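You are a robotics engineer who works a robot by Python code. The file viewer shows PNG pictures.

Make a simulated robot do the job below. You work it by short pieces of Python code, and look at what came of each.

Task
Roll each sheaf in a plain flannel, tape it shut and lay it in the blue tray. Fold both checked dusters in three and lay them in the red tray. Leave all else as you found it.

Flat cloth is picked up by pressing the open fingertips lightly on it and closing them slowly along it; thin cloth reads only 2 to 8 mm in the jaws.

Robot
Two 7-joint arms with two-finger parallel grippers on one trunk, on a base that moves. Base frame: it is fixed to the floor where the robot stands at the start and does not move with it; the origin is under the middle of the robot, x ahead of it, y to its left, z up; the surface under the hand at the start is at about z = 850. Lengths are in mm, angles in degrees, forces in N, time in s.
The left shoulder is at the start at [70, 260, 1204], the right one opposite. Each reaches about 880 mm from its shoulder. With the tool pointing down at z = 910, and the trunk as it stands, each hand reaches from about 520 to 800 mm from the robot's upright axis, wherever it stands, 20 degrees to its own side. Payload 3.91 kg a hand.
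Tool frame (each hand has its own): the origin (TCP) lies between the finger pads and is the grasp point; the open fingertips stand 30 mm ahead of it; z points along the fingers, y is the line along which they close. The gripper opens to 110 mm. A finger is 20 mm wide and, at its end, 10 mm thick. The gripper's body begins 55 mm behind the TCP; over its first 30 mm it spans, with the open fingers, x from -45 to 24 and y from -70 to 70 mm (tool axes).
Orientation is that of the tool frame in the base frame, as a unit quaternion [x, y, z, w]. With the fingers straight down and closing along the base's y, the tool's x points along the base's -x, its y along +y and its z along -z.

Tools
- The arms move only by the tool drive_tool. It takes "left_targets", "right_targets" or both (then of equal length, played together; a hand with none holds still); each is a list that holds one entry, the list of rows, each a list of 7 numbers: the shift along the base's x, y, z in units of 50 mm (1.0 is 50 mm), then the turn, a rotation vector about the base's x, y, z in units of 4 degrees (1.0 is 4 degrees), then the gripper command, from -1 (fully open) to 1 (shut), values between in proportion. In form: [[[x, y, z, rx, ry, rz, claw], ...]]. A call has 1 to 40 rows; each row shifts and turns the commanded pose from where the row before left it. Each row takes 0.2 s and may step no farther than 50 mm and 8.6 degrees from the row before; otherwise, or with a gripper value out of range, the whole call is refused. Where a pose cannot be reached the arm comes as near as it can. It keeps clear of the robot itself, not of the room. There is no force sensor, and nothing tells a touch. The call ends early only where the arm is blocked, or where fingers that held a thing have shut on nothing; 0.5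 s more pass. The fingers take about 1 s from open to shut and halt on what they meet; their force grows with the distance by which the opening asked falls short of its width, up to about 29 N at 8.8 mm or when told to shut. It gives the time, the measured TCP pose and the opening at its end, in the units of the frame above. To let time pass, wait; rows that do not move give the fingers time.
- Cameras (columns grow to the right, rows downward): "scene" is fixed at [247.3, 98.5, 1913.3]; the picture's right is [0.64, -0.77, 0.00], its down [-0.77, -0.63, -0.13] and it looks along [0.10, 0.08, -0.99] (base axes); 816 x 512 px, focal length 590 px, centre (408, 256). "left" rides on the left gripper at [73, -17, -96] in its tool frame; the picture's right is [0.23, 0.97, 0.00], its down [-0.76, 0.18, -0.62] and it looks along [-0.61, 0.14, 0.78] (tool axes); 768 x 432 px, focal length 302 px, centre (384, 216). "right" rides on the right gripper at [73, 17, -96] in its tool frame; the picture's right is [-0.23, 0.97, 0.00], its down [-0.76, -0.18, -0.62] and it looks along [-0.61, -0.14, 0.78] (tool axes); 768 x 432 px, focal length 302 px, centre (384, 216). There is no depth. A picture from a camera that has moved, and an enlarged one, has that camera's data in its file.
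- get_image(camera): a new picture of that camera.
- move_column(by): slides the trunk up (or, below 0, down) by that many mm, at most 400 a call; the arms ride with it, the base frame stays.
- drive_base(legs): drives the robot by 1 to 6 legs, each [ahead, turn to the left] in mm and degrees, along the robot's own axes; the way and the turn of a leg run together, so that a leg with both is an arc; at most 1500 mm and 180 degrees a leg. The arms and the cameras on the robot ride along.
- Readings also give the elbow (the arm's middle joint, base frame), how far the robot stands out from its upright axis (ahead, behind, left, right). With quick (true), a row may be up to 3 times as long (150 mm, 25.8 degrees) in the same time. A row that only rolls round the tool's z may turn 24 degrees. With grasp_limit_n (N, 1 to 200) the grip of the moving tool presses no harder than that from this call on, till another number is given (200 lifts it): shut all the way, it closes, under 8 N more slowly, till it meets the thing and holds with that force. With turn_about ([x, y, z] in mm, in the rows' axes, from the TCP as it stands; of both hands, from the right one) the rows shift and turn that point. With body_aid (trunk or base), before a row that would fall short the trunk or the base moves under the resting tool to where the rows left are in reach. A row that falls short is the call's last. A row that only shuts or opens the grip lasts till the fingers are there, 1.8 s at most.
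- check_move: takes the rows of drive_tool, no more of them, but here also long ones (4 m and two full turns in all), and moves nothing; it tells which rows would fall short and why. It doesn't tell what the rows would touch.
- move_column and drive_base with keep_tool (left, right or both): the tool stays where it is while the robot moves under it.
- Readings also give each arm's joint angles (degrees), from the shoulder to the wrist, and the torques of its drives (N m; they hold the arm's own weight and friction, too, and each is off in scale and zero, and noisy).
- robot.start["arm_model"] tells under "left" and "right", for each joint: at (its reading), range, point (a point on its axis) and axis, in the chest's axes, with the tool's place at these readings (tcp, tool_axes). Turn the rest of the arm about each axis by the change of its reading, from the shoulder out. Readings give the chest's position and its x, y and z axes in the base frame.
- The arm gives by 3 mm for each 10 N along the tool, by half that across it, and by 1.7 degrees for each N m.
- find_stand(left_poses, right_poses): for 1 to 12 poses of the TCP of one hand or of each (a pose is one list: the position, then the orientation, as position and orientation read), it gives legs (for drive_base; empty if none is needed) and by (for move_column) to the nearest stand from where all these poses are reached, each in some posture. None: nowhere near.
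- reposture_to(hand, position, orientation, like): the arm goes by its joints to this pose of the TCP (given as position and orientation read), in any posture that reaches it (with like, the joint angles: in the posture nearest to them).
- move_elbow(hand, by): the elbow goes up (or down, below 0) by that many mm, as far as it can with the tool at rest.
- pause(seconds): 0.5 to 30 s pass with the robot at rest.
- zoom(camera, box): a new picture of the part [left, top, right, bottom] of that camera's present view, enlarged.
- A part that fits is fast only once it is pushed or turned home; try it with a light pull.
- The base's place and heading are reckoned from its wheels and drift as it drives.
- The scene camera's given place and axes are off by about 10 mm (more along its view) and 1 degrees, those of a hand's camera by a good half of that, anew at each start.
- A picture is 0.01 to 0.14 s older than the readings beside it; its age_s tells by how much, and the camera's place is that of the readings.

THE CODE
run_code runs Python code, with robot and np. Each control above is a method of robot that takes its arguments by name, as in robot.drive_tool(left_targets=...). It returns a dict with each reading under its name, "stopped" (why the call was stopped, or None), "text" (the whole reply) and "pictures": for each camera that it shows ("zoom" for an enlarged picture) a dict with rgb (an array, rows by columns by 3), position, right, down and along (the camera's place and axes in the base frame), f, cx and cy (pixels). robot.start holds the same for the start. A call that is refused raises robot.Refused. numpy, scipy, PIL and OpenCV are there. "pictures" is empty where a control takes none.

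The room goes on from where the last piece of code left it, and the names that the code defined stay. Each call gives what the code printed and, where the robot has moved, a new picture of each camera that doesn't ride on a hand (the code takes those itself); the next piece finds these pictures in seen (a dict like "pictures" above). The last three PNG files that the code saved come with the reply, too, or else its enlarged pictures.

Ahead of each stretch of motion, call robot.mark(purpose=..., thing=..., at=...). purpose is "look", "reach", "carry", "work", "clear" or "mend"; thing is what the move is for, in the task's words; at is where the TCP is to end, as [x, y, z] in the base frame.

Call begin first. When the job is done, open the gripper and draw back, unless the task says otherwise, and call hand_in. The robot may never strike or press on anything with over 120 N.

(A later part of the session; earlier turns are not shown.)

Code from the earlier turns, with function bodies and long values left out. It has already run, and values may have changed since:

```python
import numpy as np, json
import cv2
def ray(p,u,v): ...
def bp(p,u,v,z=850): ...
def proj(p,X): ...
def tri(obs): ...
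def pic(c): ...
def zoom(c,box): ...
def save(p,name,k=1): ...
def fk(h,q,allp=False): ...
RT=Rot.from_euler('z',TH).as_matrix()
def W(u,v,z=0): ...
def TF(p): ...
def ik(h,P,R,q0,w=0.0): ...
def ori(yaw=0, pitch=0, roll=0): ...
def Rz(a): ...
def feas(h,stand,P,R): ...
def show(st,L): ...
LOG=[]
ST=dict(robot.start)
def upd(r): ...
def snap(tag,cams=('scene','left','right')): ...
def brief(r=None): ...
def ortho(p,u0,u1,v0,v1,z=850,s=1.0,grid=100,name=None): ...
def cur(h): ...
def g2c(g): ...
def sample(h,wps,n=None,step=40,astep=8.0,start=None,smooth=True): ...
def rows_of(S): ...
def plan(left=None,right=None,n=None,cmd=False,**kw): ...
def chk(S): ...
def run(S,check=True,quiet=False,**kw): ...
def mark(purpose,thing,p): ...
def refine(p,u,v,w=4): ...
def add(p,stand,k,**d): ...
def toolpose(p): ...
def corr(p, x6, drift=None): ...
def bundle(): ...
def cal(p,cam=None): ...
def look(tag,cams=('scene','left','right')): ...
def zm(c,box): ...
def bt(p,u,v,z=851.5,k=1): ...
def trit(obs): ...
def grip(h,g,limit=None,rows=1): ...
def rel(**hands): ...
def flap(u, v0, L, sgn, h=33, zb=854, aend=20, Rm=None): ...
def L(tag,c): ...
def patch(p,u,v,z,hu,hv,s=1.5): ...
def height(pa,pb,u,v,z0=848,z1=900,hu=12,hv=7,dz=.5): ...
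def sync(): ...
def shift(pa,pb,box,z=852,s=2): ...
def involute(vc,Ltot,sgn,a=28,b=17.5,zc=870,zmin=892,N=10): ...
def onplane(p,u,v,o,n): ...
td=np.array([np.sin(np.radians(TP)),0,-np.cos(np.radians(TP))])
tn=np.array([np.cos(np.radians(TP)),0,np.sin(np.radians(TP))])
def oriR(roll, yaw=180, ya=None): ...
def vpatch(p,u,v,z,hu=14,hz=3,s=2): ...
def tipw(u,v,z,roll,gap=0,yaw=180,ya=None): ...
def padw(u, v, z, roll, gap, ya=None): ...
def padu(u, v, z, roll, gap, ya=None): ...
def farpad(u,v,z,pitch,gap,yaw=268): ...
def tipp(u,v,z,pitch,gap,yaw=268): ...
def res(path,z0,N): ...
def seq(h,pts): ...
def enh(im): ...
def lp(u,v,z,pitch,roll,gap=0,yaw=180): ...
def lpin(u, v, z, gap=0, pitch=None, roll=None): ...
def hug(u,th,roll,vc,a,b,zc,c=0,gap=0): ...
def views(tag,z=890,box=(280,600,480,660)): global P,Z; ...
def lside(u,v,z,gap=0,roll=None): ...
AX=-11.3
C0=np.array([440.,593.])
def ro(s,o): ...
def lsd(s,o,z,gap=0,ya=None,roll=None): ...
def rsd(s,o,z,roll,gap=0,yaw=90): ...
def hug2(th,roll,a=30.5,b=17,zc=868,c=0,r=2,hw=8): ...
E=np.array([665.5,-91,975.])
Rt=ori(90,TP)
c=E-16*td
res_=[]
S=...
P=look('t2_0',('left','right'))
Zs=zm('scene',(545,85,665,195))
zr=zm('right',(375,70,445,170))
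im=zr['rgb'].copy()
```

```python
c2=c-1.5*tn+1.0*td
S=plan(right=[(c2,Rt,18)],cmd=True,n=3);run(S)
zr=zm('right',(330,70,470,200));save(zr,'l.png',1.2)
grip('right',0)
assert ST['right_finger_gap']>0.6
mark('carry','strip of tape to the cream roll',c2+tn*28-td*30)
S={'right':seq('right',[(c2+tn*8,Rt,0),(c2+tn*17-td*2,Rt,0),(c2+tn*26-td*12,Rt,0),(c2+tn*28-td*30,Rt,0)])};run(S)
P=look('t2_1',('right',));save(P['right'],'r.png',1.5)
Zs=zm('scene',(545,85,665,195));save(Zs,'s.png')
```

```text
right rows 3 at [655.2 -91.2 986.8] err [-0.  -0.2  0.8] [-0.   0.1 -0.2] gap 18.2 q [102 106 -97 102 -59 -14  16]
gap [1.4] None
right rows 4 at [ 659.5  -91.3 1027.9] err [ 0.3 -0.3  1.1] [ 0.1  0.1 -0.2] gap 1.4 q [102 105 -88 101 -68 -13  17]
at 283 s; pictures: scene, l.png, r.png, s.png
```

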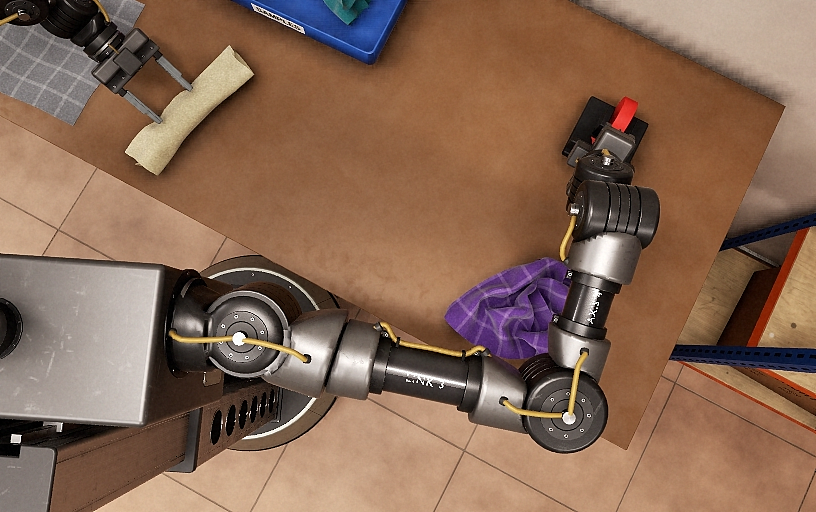

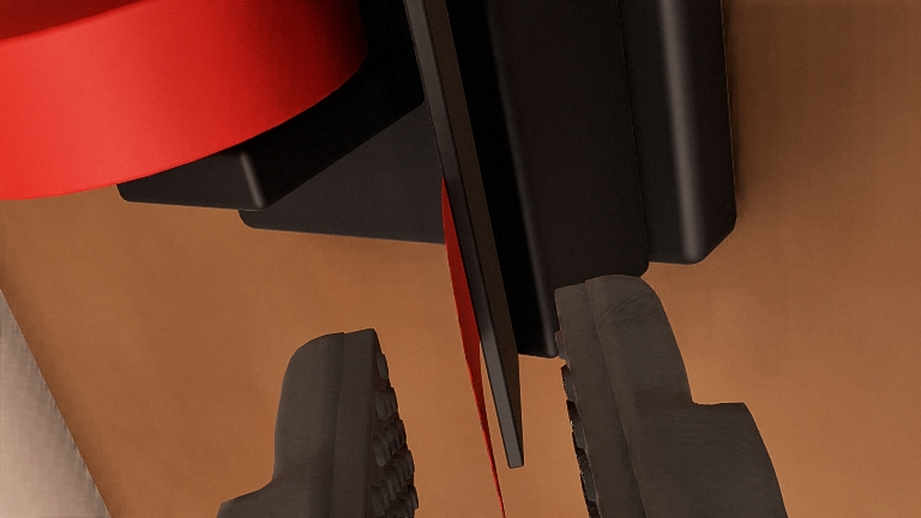

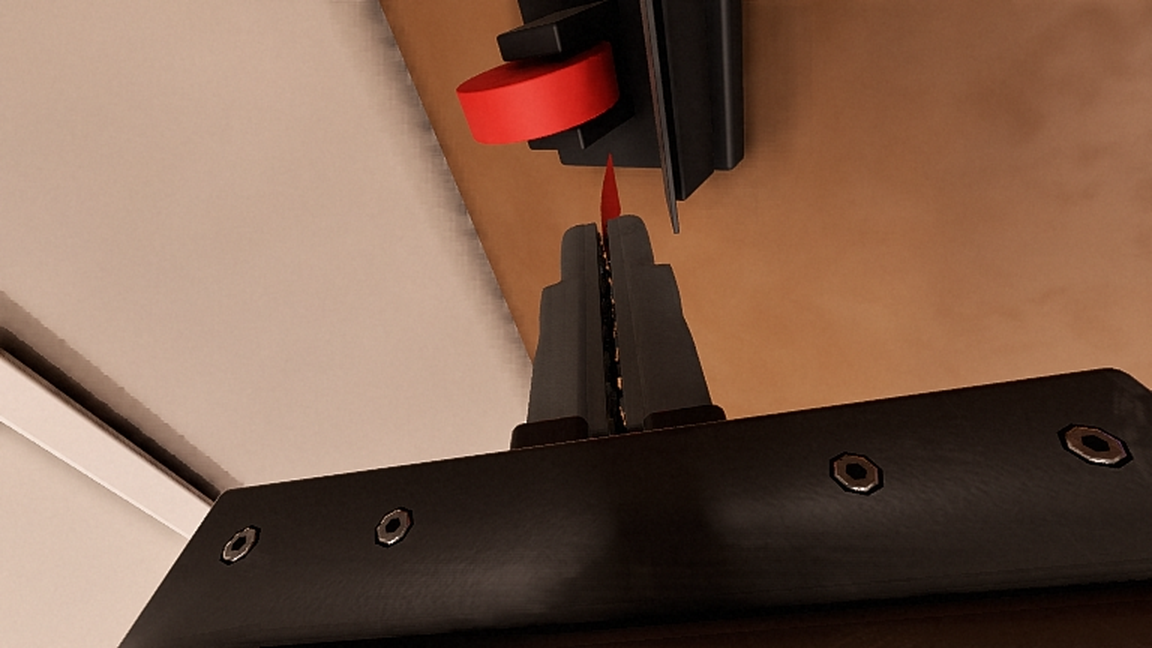

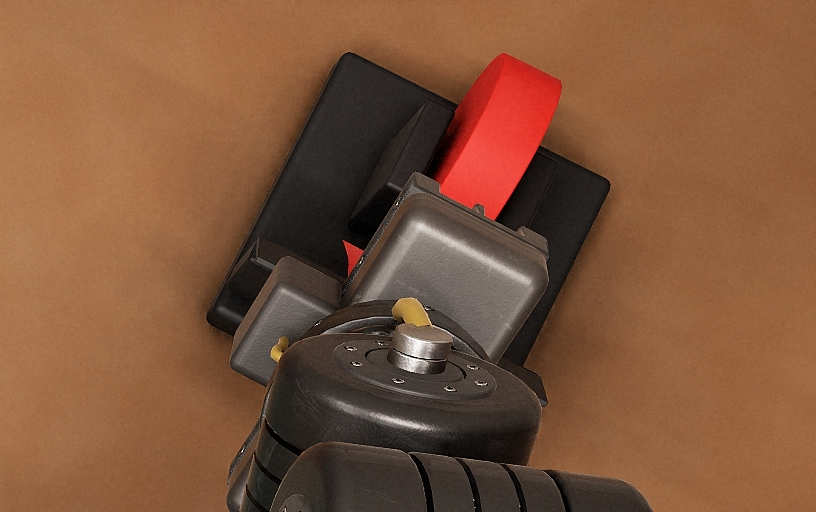

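```python
def sect(p,s,o0=-60,o1=70,z0=840,z1=930,k=8):
    "picture resampled on the vertical plane through the roll at s"
    os_=o1-(np.arange((o1-o0)*k)+.5)/k;zs=z1-(np.arange((z1-z0)*k)+.5)/k
    O,Zz=np.meshgrid(os_,zs);a=np.radians(AX)
    Pn=np.stack([C0[0]+s*np.cos(a)-O*np.sin(a),C0[1]+s*np.sin(a)+O*np.cos(a),Zz],-1)@RT.T
    uv=proj(p,Pn).astype(np.float32);im=cv2.remap(np.ascontiguousarray(p['rgb']),uv[...,0]-.5,uv[...,1]-.5,cv2.INTER_CUBIC)
    for o in range(o0//10*10,o1+1,10):
        x=int((o1-o)*k);cv2.line(im,(x,0),(x,im.shape[0]),(255,255,255),1);cv2.putText(im,str(o),(x+2,12),0,.45,(255,255,0),1)
    for z in range(z0,z1+1,10):
        y=int((z1-z)*k);cv2.line(im,(0,y),(im.shape[1],y),(255,255,255),1);cv2.putText(im,str(z),(2,y-2),0,.45,(255,255,0),1)
    return im
Z=zm('scene',(115,35,265,185));P=look('t2_2',('left',));zl=zm('left',(280,40,520,240))
save(np.vstack([sect(Z,-15,k=7),sect(zl,-15,k=7)]),'o.png');save(Z,'s.png',1.3)
```

```text
at 283 s; pictures: o.png, s.png
```

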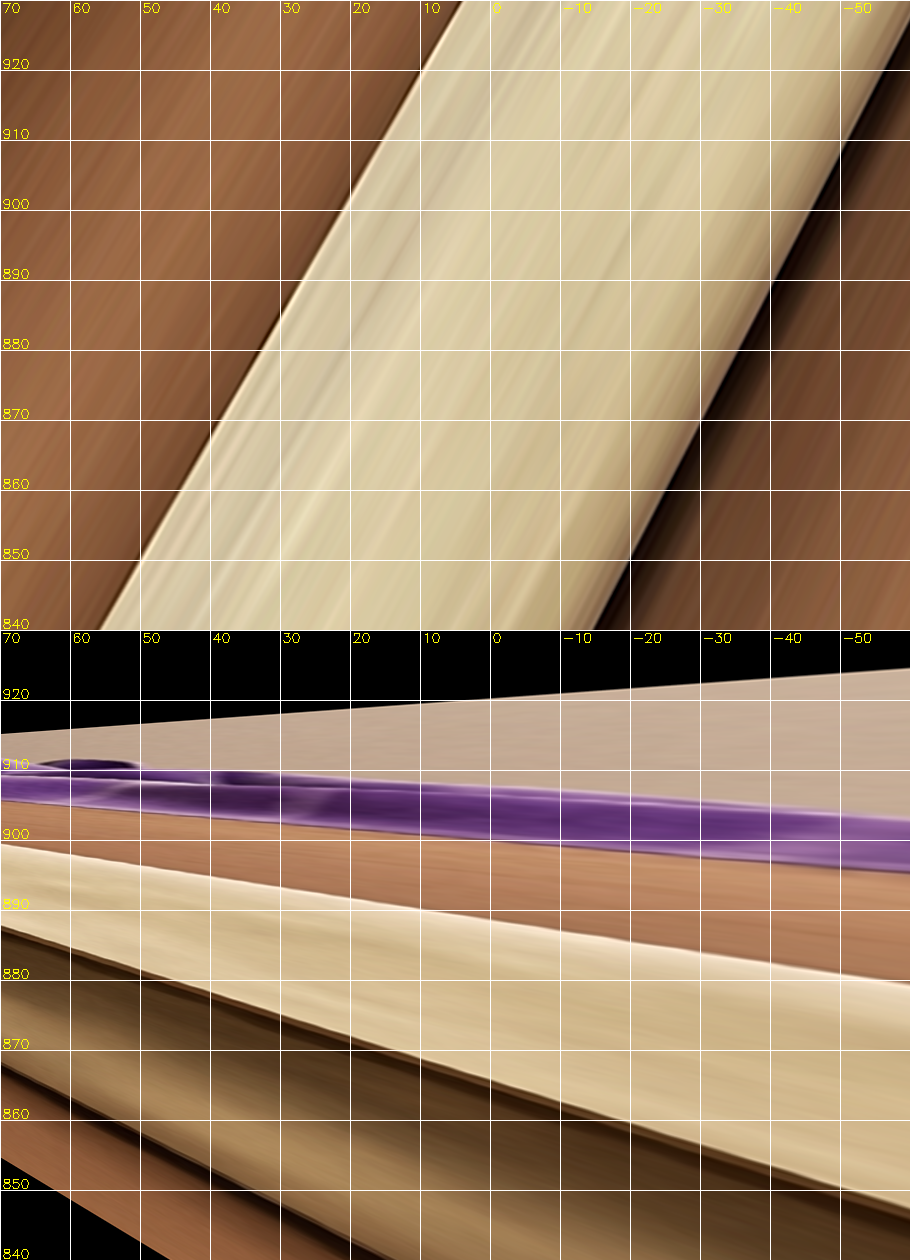

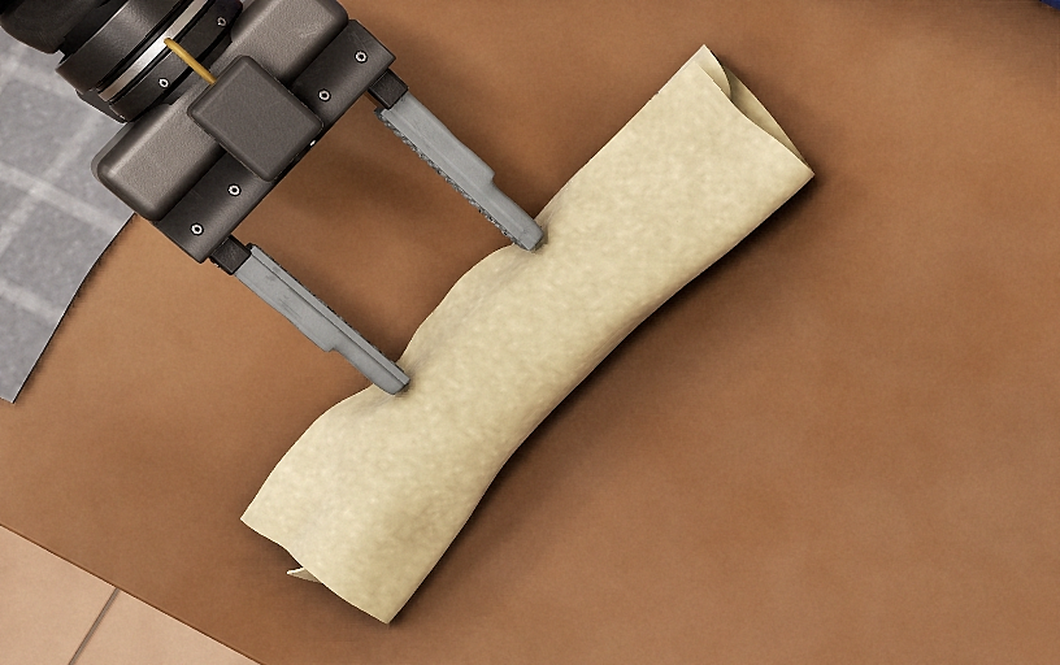

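```python
ST_=-15
def rt(o,z,lean,gap=0,s=None):   # right tips (middle) here, hand leaning right, closing across the roll
    R=Rz(AX)@ori(180,0,lean);return (np.r_[ro(ST_ if s is None else s,o),z]-30*R[:,2],R,gap)
def strip_end(o,z,lean,Lf=55): return rt(o-Lf*np.sin(np.radians(lean)),z+Lf*np.cos(np.radians(lean)),lean)
mark('carry','strip of tape to the cream roll',strip_end(42,857,7)[0])
wp=[(c2+tn*20-td*45+[0,50,0],ori(94,37),0),((640,110,1020),ori(108,33),0),((620,310,1010),ori(135,20,2),0),((510,500,1010),ori(160,5,6),0),strip_end(10,915,7),strip_end(42,900,7)]
SL=[lsd(-15,22,880,70,roll=-56)]
S=plan(right=wp,left=SL,cmd=True,step=45);print(len(S['right']),chk(S));run(S);print(ST['t'])
P=look('t2_3',('left','right'));save(P['left'],'l.png',1.5);save(P['right'],'r.png',1.5)
save(np.vstack([sect(zm('right',(280,40,520,260)),-3,z0=840,z1=960,k=4),sect(P['left'],-15,z0=840,z1=960,k=4)]),'o.png',1.5)
```

```text
20 every row is in reach
left rows 19 at [433.5 635.6 904.9] err [ 0.1 -1.2  0.4] [ 0.   0.2 -0.2] gap 70.1 q [  82   21 -102   82  -45   44   36]
right rows 19 at [431.5 627.2 985.4] err [0.  0.2 1. ] [ 0.1  0.3 -0.2] gap 1.4 q [ 109    1 -107  102  -65   10   48]
287.7
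at 288 s; pictures: scene, l.png, r.png, o.png
```

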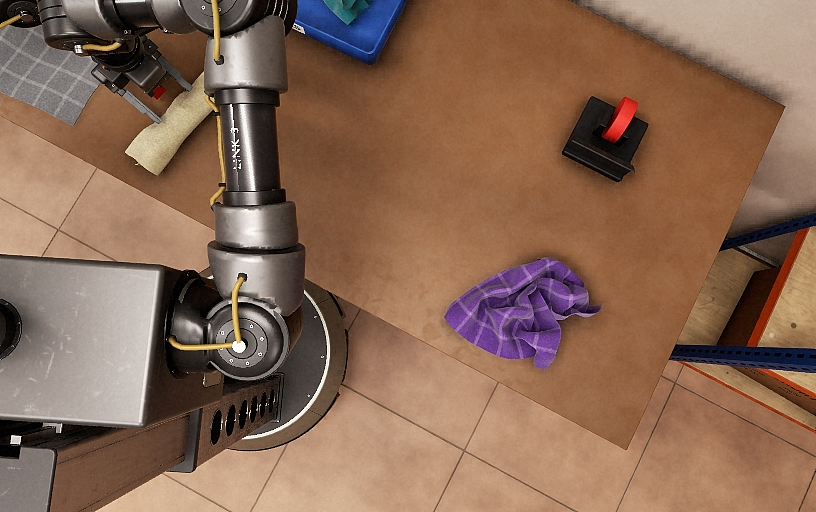

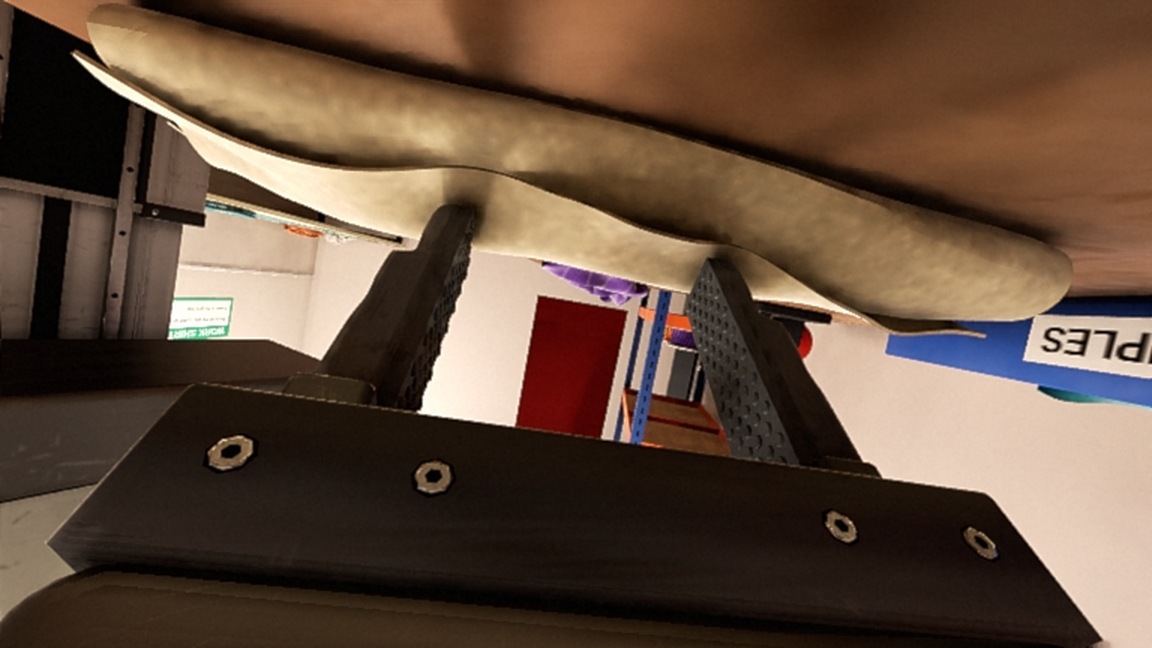

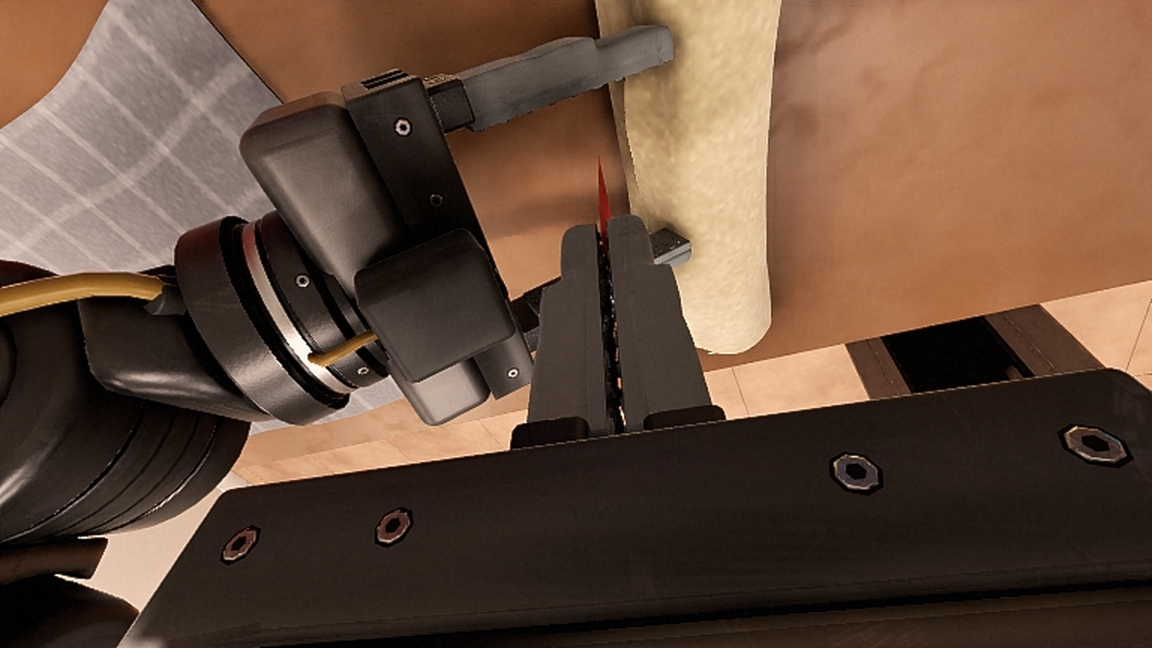

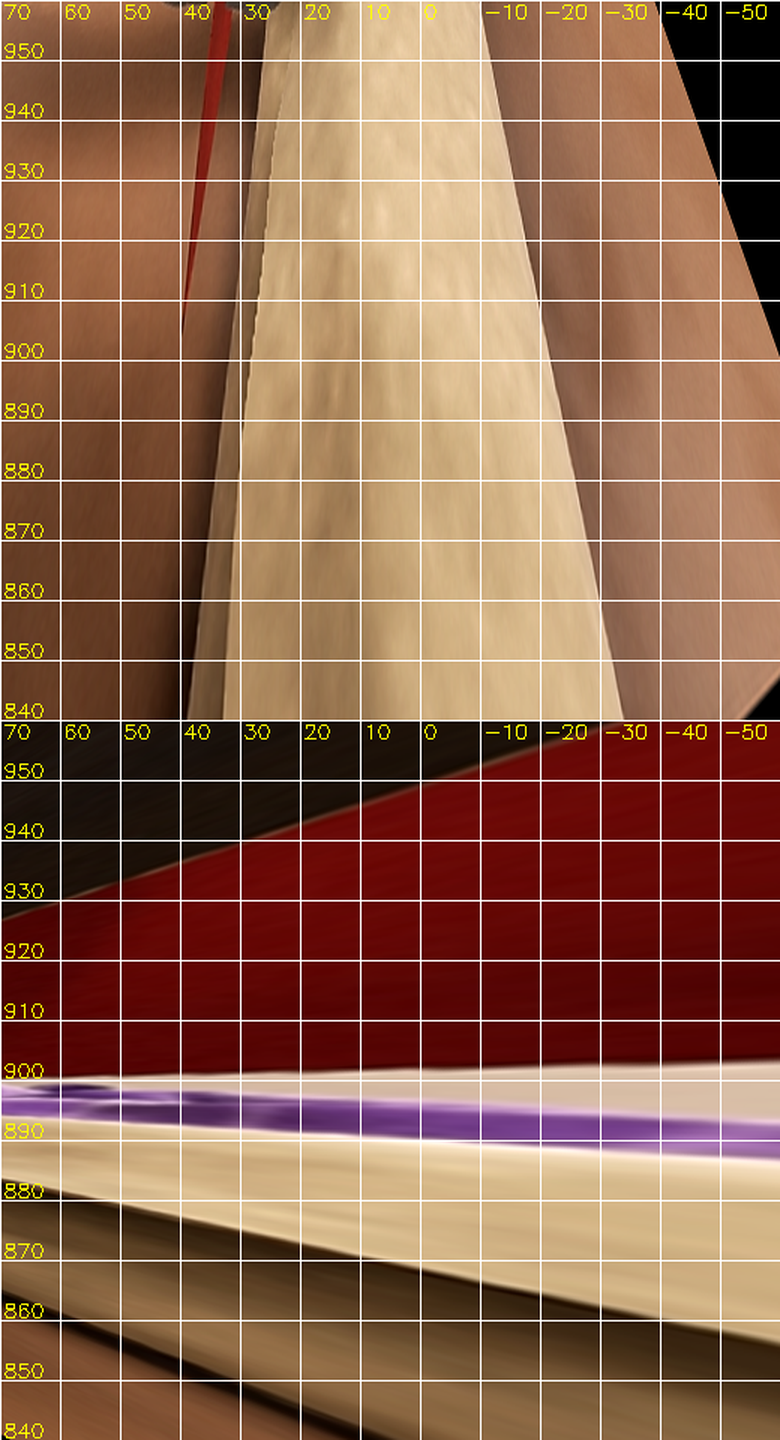

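```python
mark('work','tape across the seam',strip_end(36,855,7)[0])
S={'right':seq('right',[strip_end(43.5,882,7),strip_end(43.5,864,7),strip_end(43,854.5,7),strip_end(36,854.5,7)])};print(chk(S));run(S)
P=look('t2_4',('left','right'));save(zm('left',(250,30,530,290)),'l.png',1.5);zr=zm('right',(300,40,520,200));save(zr,'r.png',1.5)
save(np.vstack([sect(zr,-3,z0=840,z1=920,k=6),sect(P['left'],-15,z0=840,z1=920,k=6)]),'o.png')
```

```text
every row is in reach
right rows 4 at [430.4 621.2 940. ] err [0.1 0.1 1.1] [ 0.1 -0.  -0.1] gap 1.4 q [ 104    1 -109  102  -64    4   48]
at 289 s; pictures: scene, l.png, r.png, o.png
```

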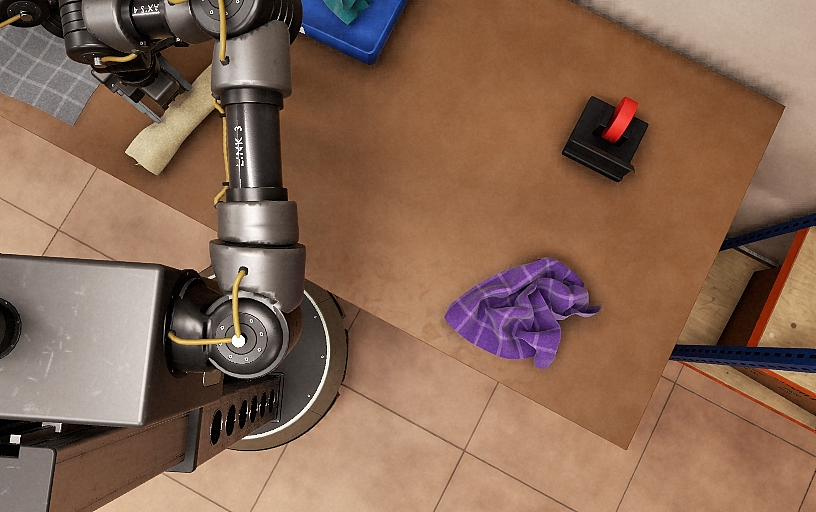

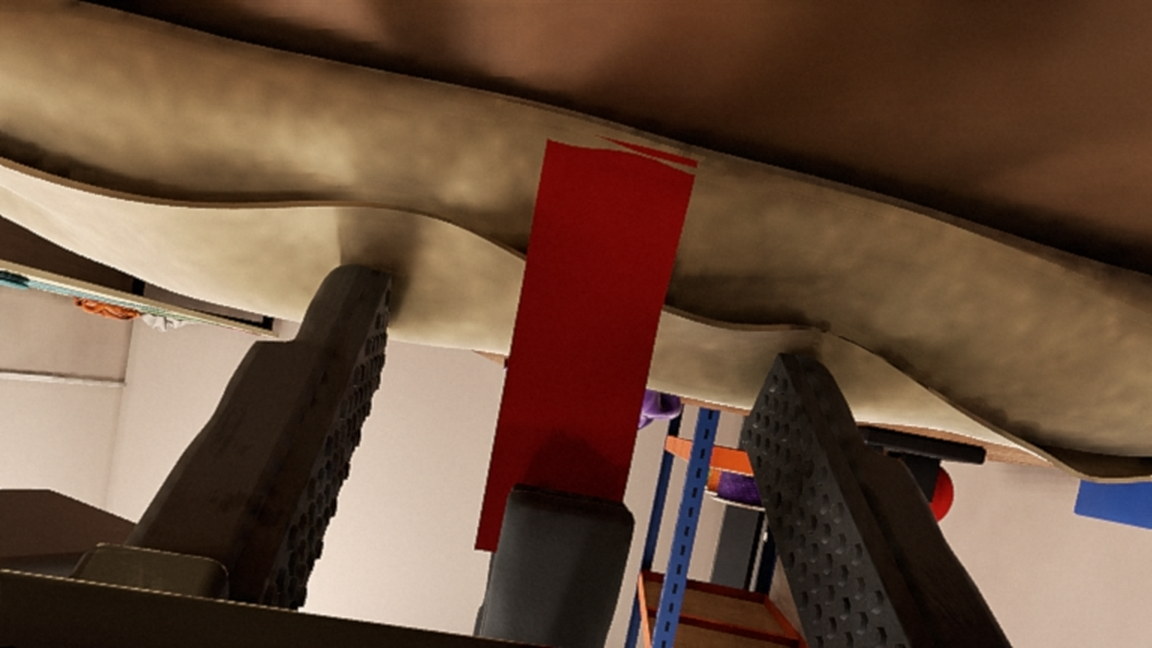

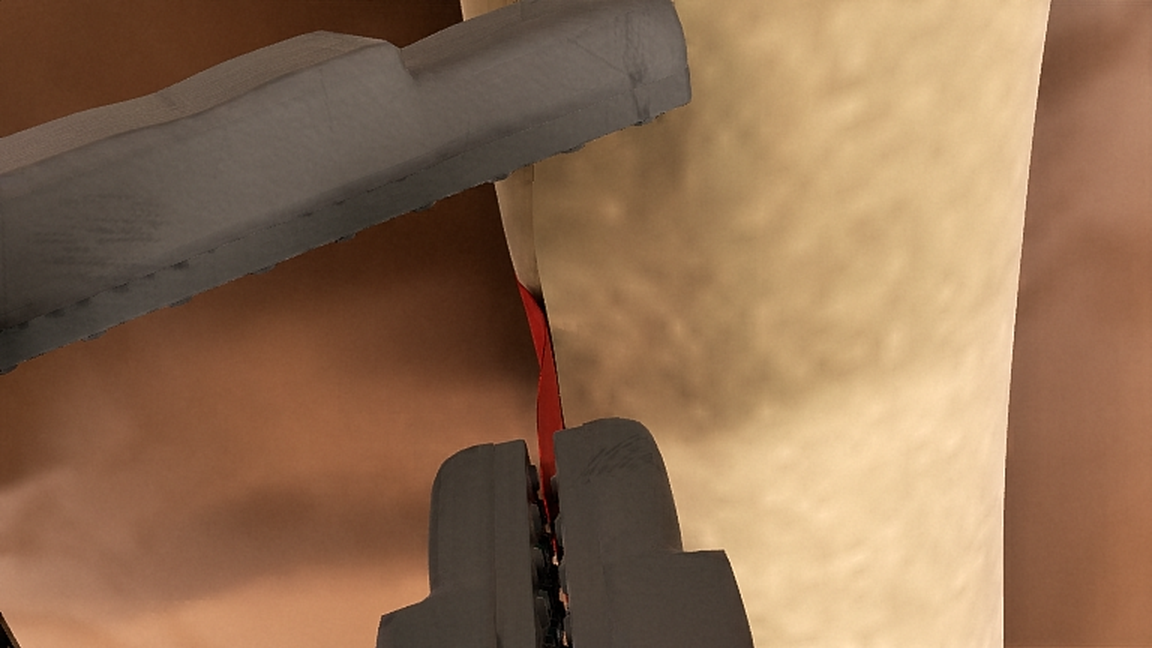

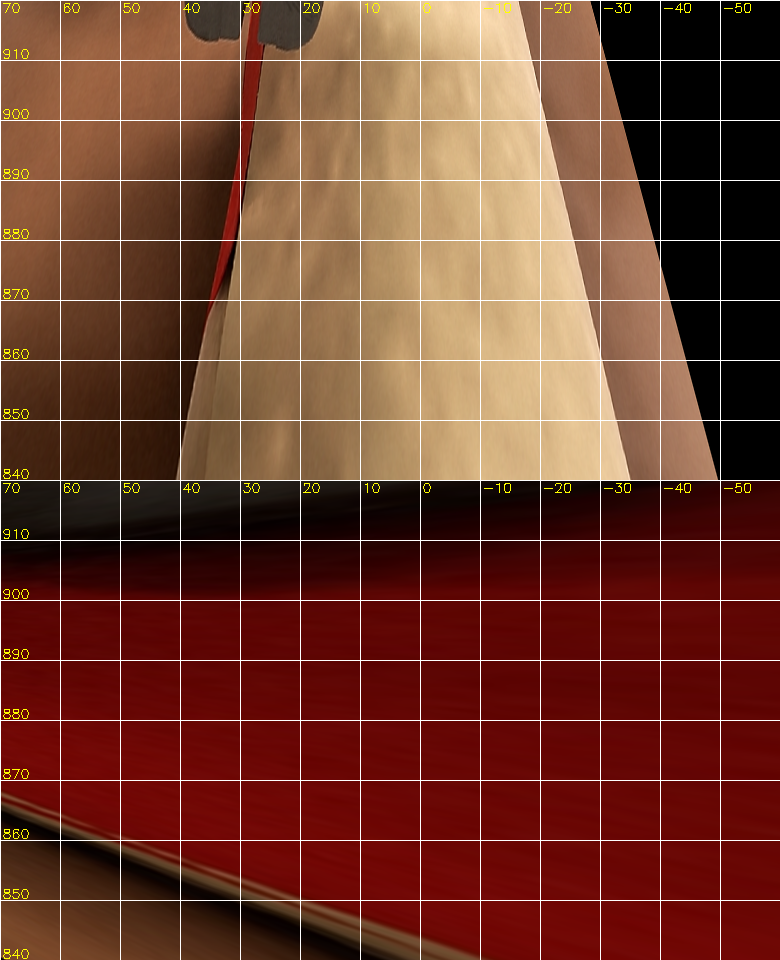

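```python
pts=[rt(22,907.5,12),rt(15,904,19),rt(9.5,900.5,26),rt(5,896.5,31),rt(2.5,894,34)]
S={'right':seq('right',pts)};mark('work','tape across the seam',pts[-1][0]);print(chk(S));run(S)
P=look('t2_5',('left','right'));save(zm('left',(250,30,530,290)),'l.png',1.5);zr=zm('right',(300,40,520,200));save(zr,'r.png',1.5)
save(np.vstack([sect(zr,-5,z0=840,z1=920,k=6),sect(P['left'],-15,z0=840,z1=920,k=6)]),'o.png')
```

```text
every row is in reach
right rows 5 at [422.4 582.2 919.9] err [-0.   0.2  1. ] [-0.1  0.   0.2] gap 1.4 q [  94   19 -110  126  -48  -32   42]
at 291 s; pictures: scene, l.png, r.png, o.png
```

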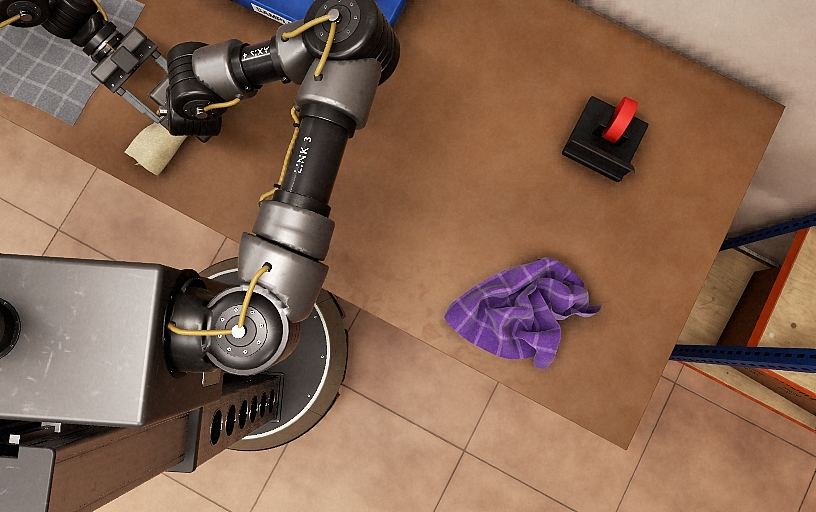

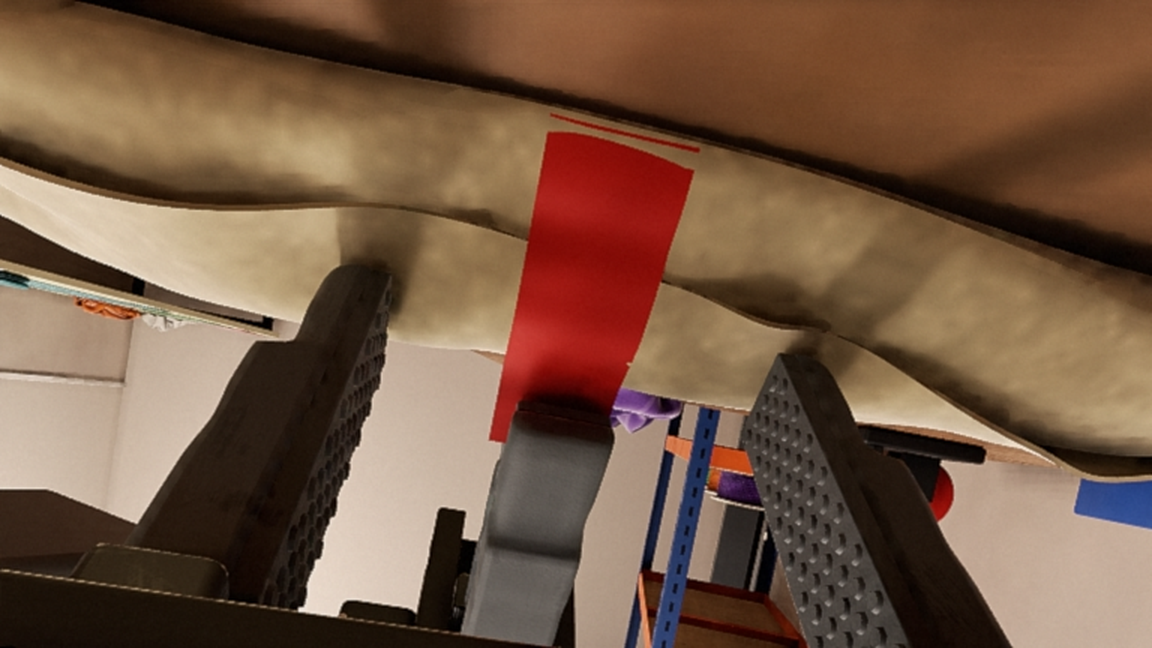

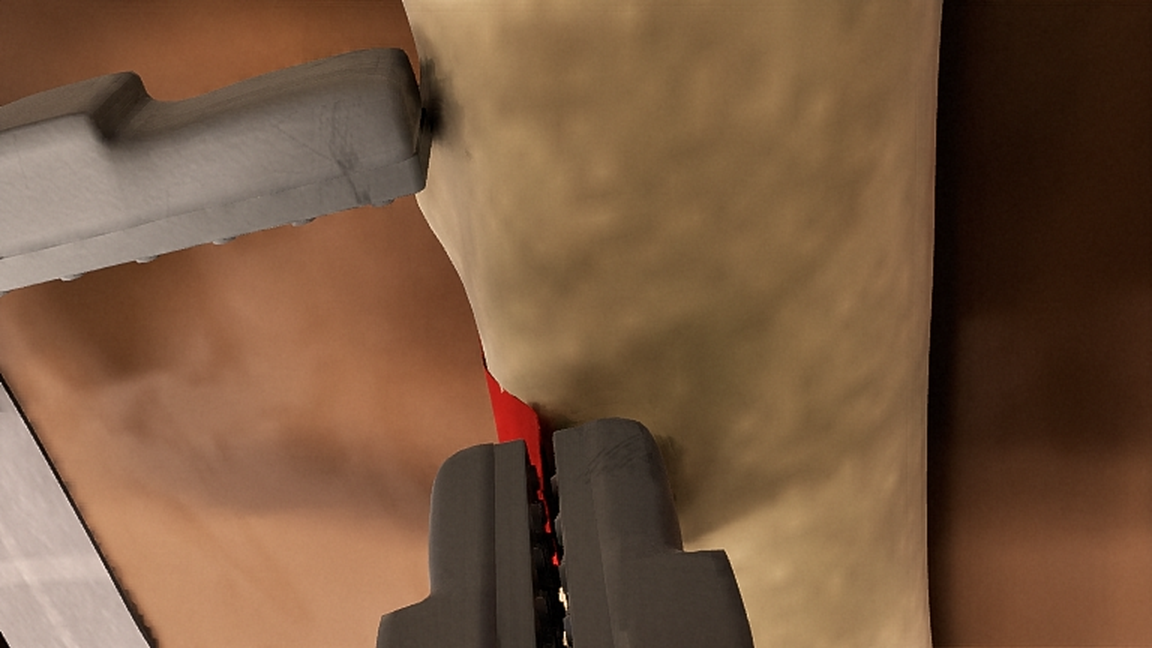

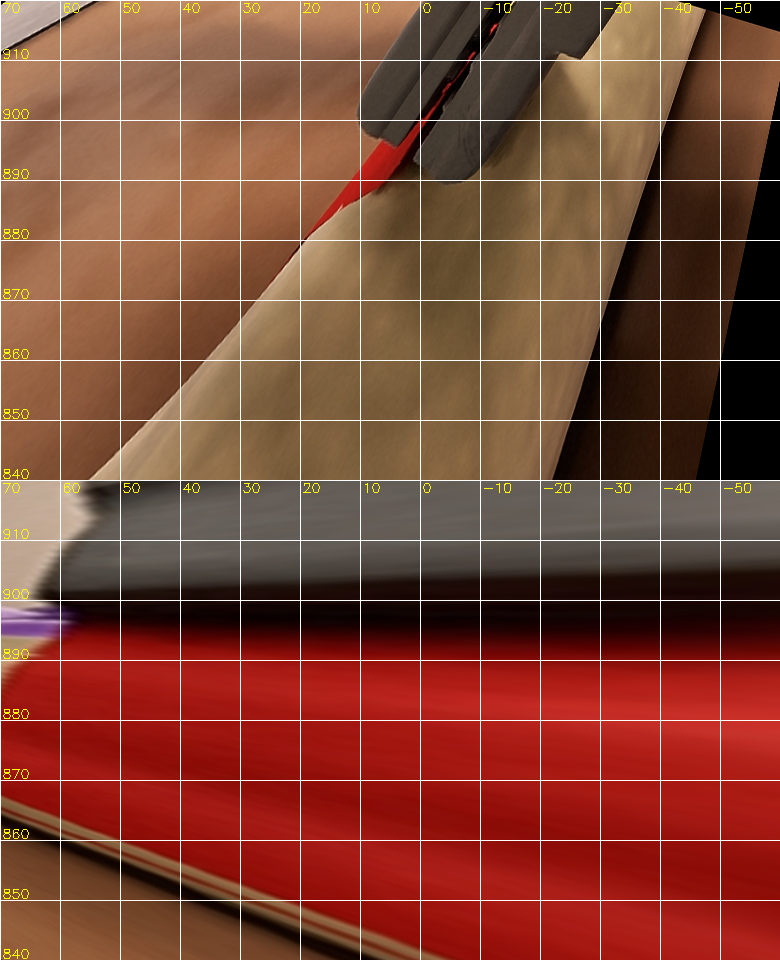

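```python
mark('work','tape pressed on the seam',(428,636,902))
S={'left':seq('left',[lsd(-15,29,886,70,roll=-56),lsd(-16,30,886,46,roll=-56),lsd(-17,30,886,22,roll=-56),lsd(-17.5,29,886,4,roll=-56),lsd(-17.5,25,884,4,roll=-56),lsd(-17.5,22,880,4,roll=-56),lsd(-17.5,21.5,877,4,roll=-56)])}
print(chk(S));run(S)
P=look('t2_6',('left','right'));save(zm('left',(250,30,530,290)),'l.png',1.5);zr=zm('right',(300,40,520,200));save(zr,'r.png',1.5)
save(sect(zr,-5,z0=840,z1=920,k=6),'o.png')
```

```text
every row is in reach
left rows 7 at [430.9 636.1 903.4] err [-0.  -0.7  1.9] [ 0.1  0.1 -0.2] gap 4.3 q [  82   22 -102   83  -45   44   36]
at 293 s; pictures: scene, l.png, r.png, o.png
```

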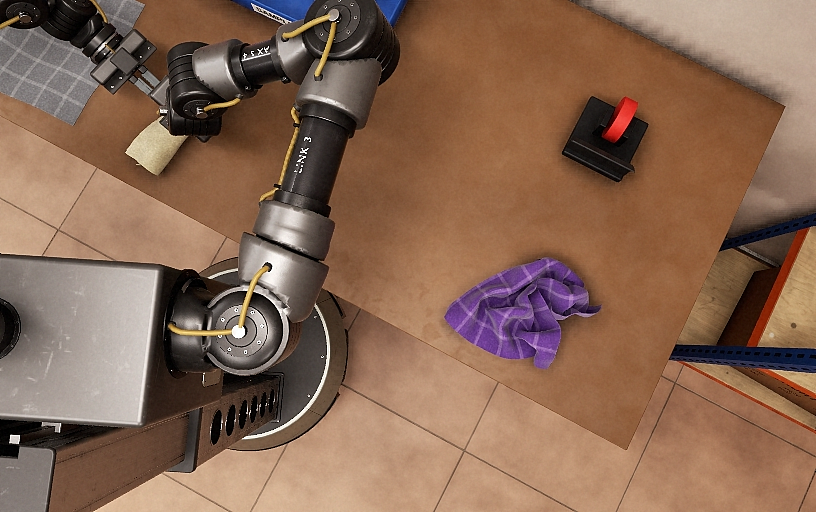

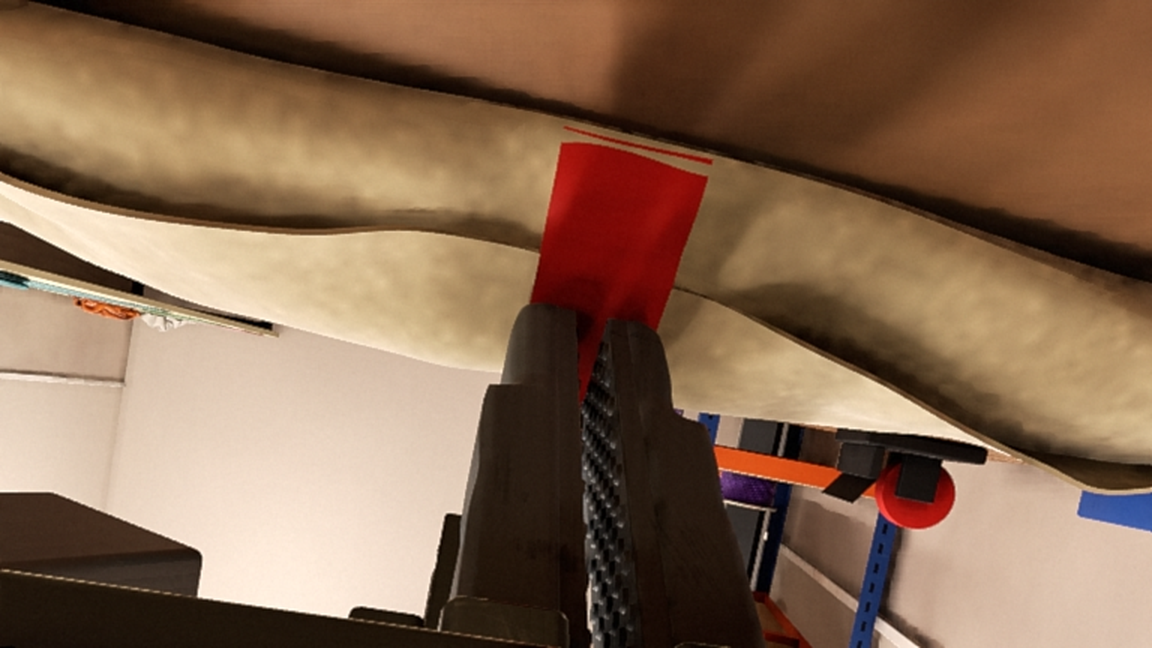

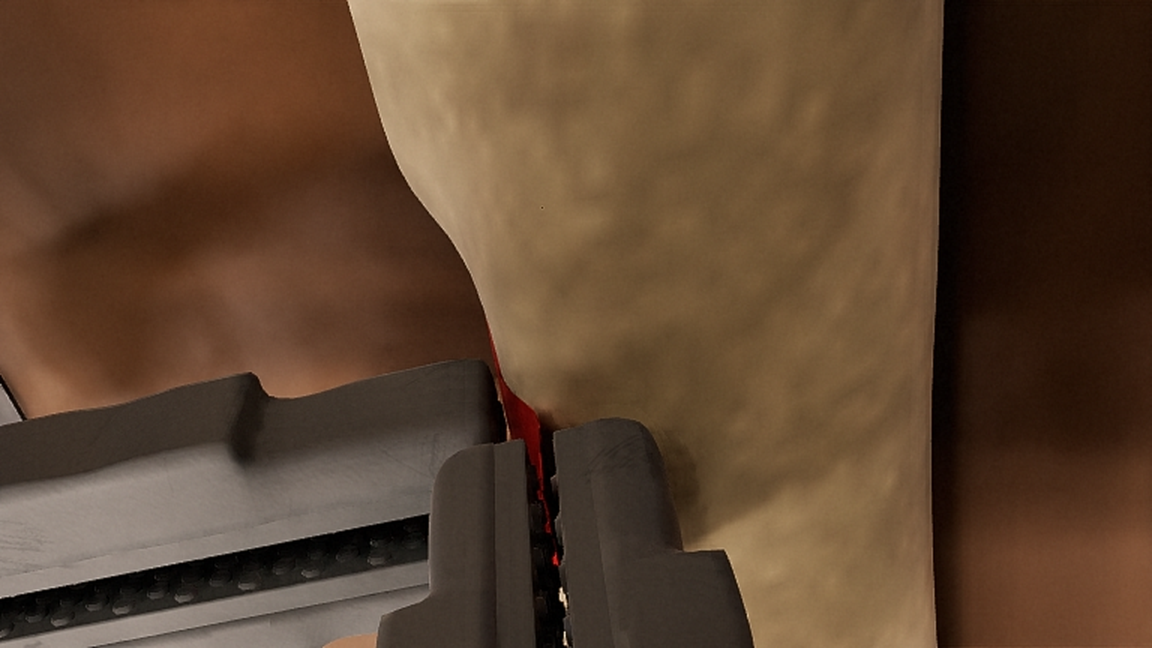

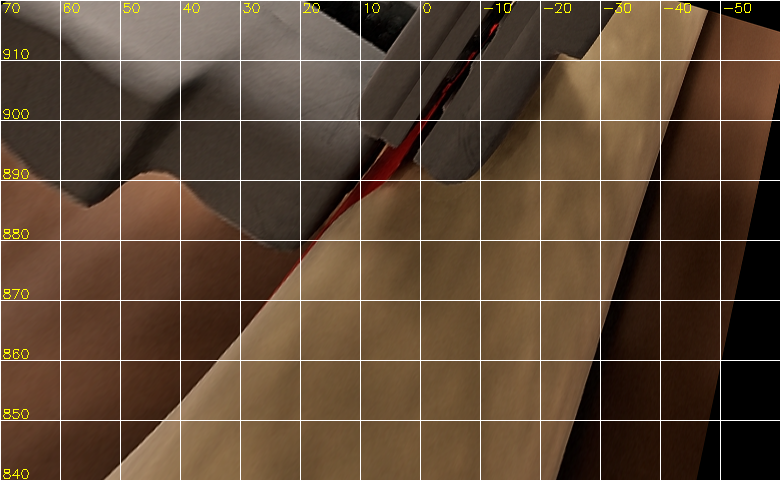

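```python
def rpu(o,z,lean,gap,s=None): return rt(o-gap/2*np.cos(np.radians(lean)),z-gap/2*np.sin(np.radians(lean)),lean,gap,s)
mark('work','tape, its end let go',rpu(0,895,22,36)[0])
S={'right':seq('right',[rpu(3,895,34,6),rpu(2,896,31,14),rpu(1,896,27,24),rpu(0,895,22,36)])}
print(chk(S));run(S)
P=look('t2_7',('left','right'));zr=zm('right',(280,40,540,220));save(zr,'r.png',1.5)
save(sect(zr,-5,z0=840,z1=920,k=6),'o.png')
```

```text
every row is in reach
right rows 4 at [419.6 568.2 917.1] err [-0.2 -0.4  1. ] [0.  0.1 0. ] gap 36.0 q [ 100   14 -112  123  -54  -20   50]
at 294 s; pictures: scene, r.png, o.png
```

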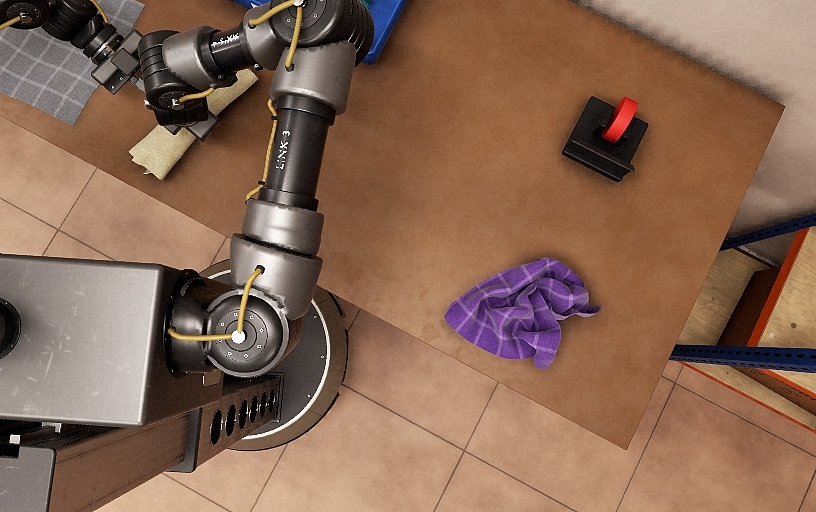

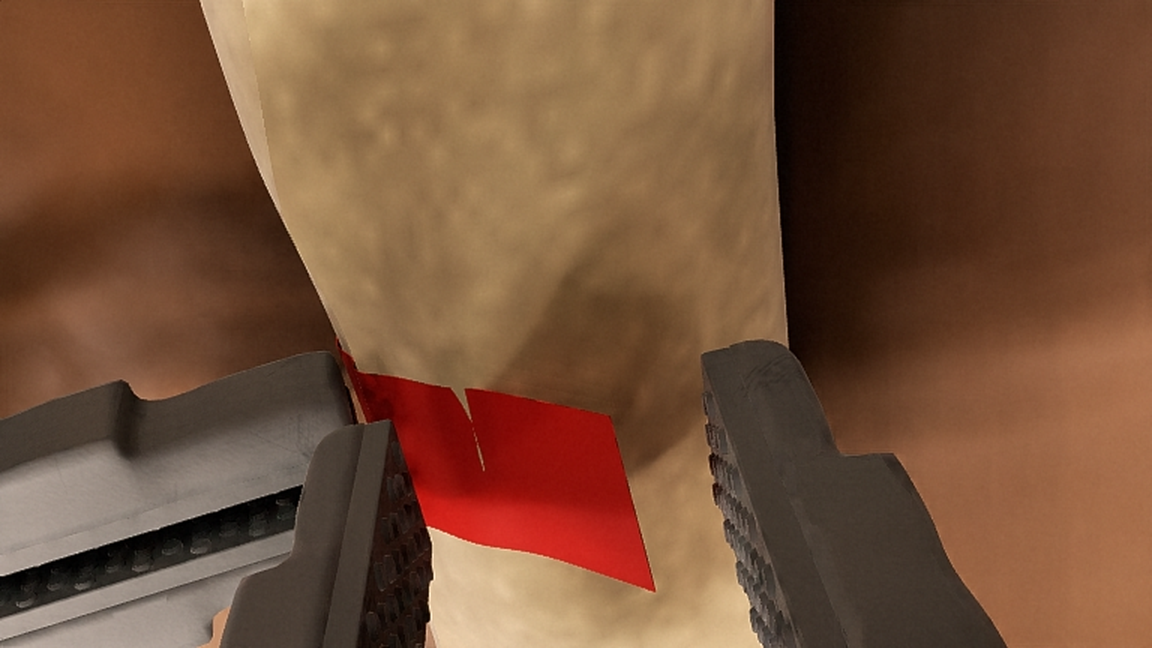

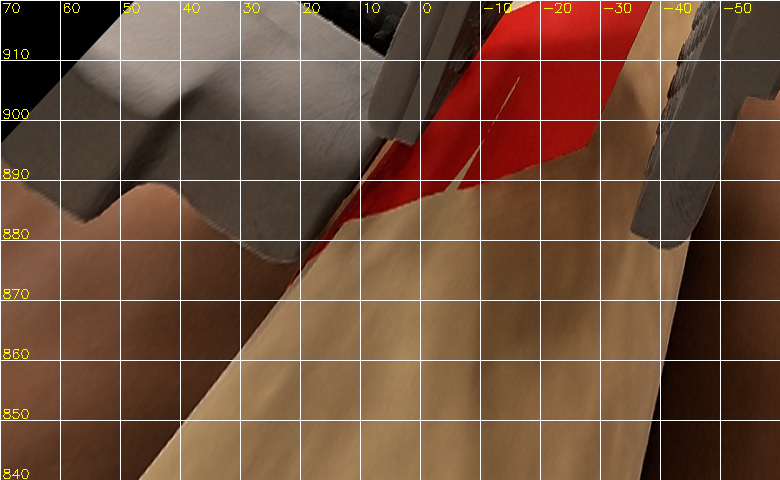

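```python
zl=zm('left',(250,30,530,290));save(zl,'l.png',1.5);save(P['left'],'l2.png',1.5)
Z=zm('scene',(115,35,265,185));save(np.vstack([sect(Z,-70,k=6,z1=910),sect(zl,-15,k=6,z1=910)]),'o.png');brief()
```

```text
t 294.5 stopped None base [-76.2, 409.5, 36.4] chest 1203.3
  left uvz [430.9 635.6 902.1] gap 4.3 q [  82   22 -102   83  -45   44   36]
  right uvz [419.6 568.2 917.1] gap 36.0 q [ 100   14 -112  123  -54  -20   50]
at 294 s; pictures: l.png, l2.png, o.png
```

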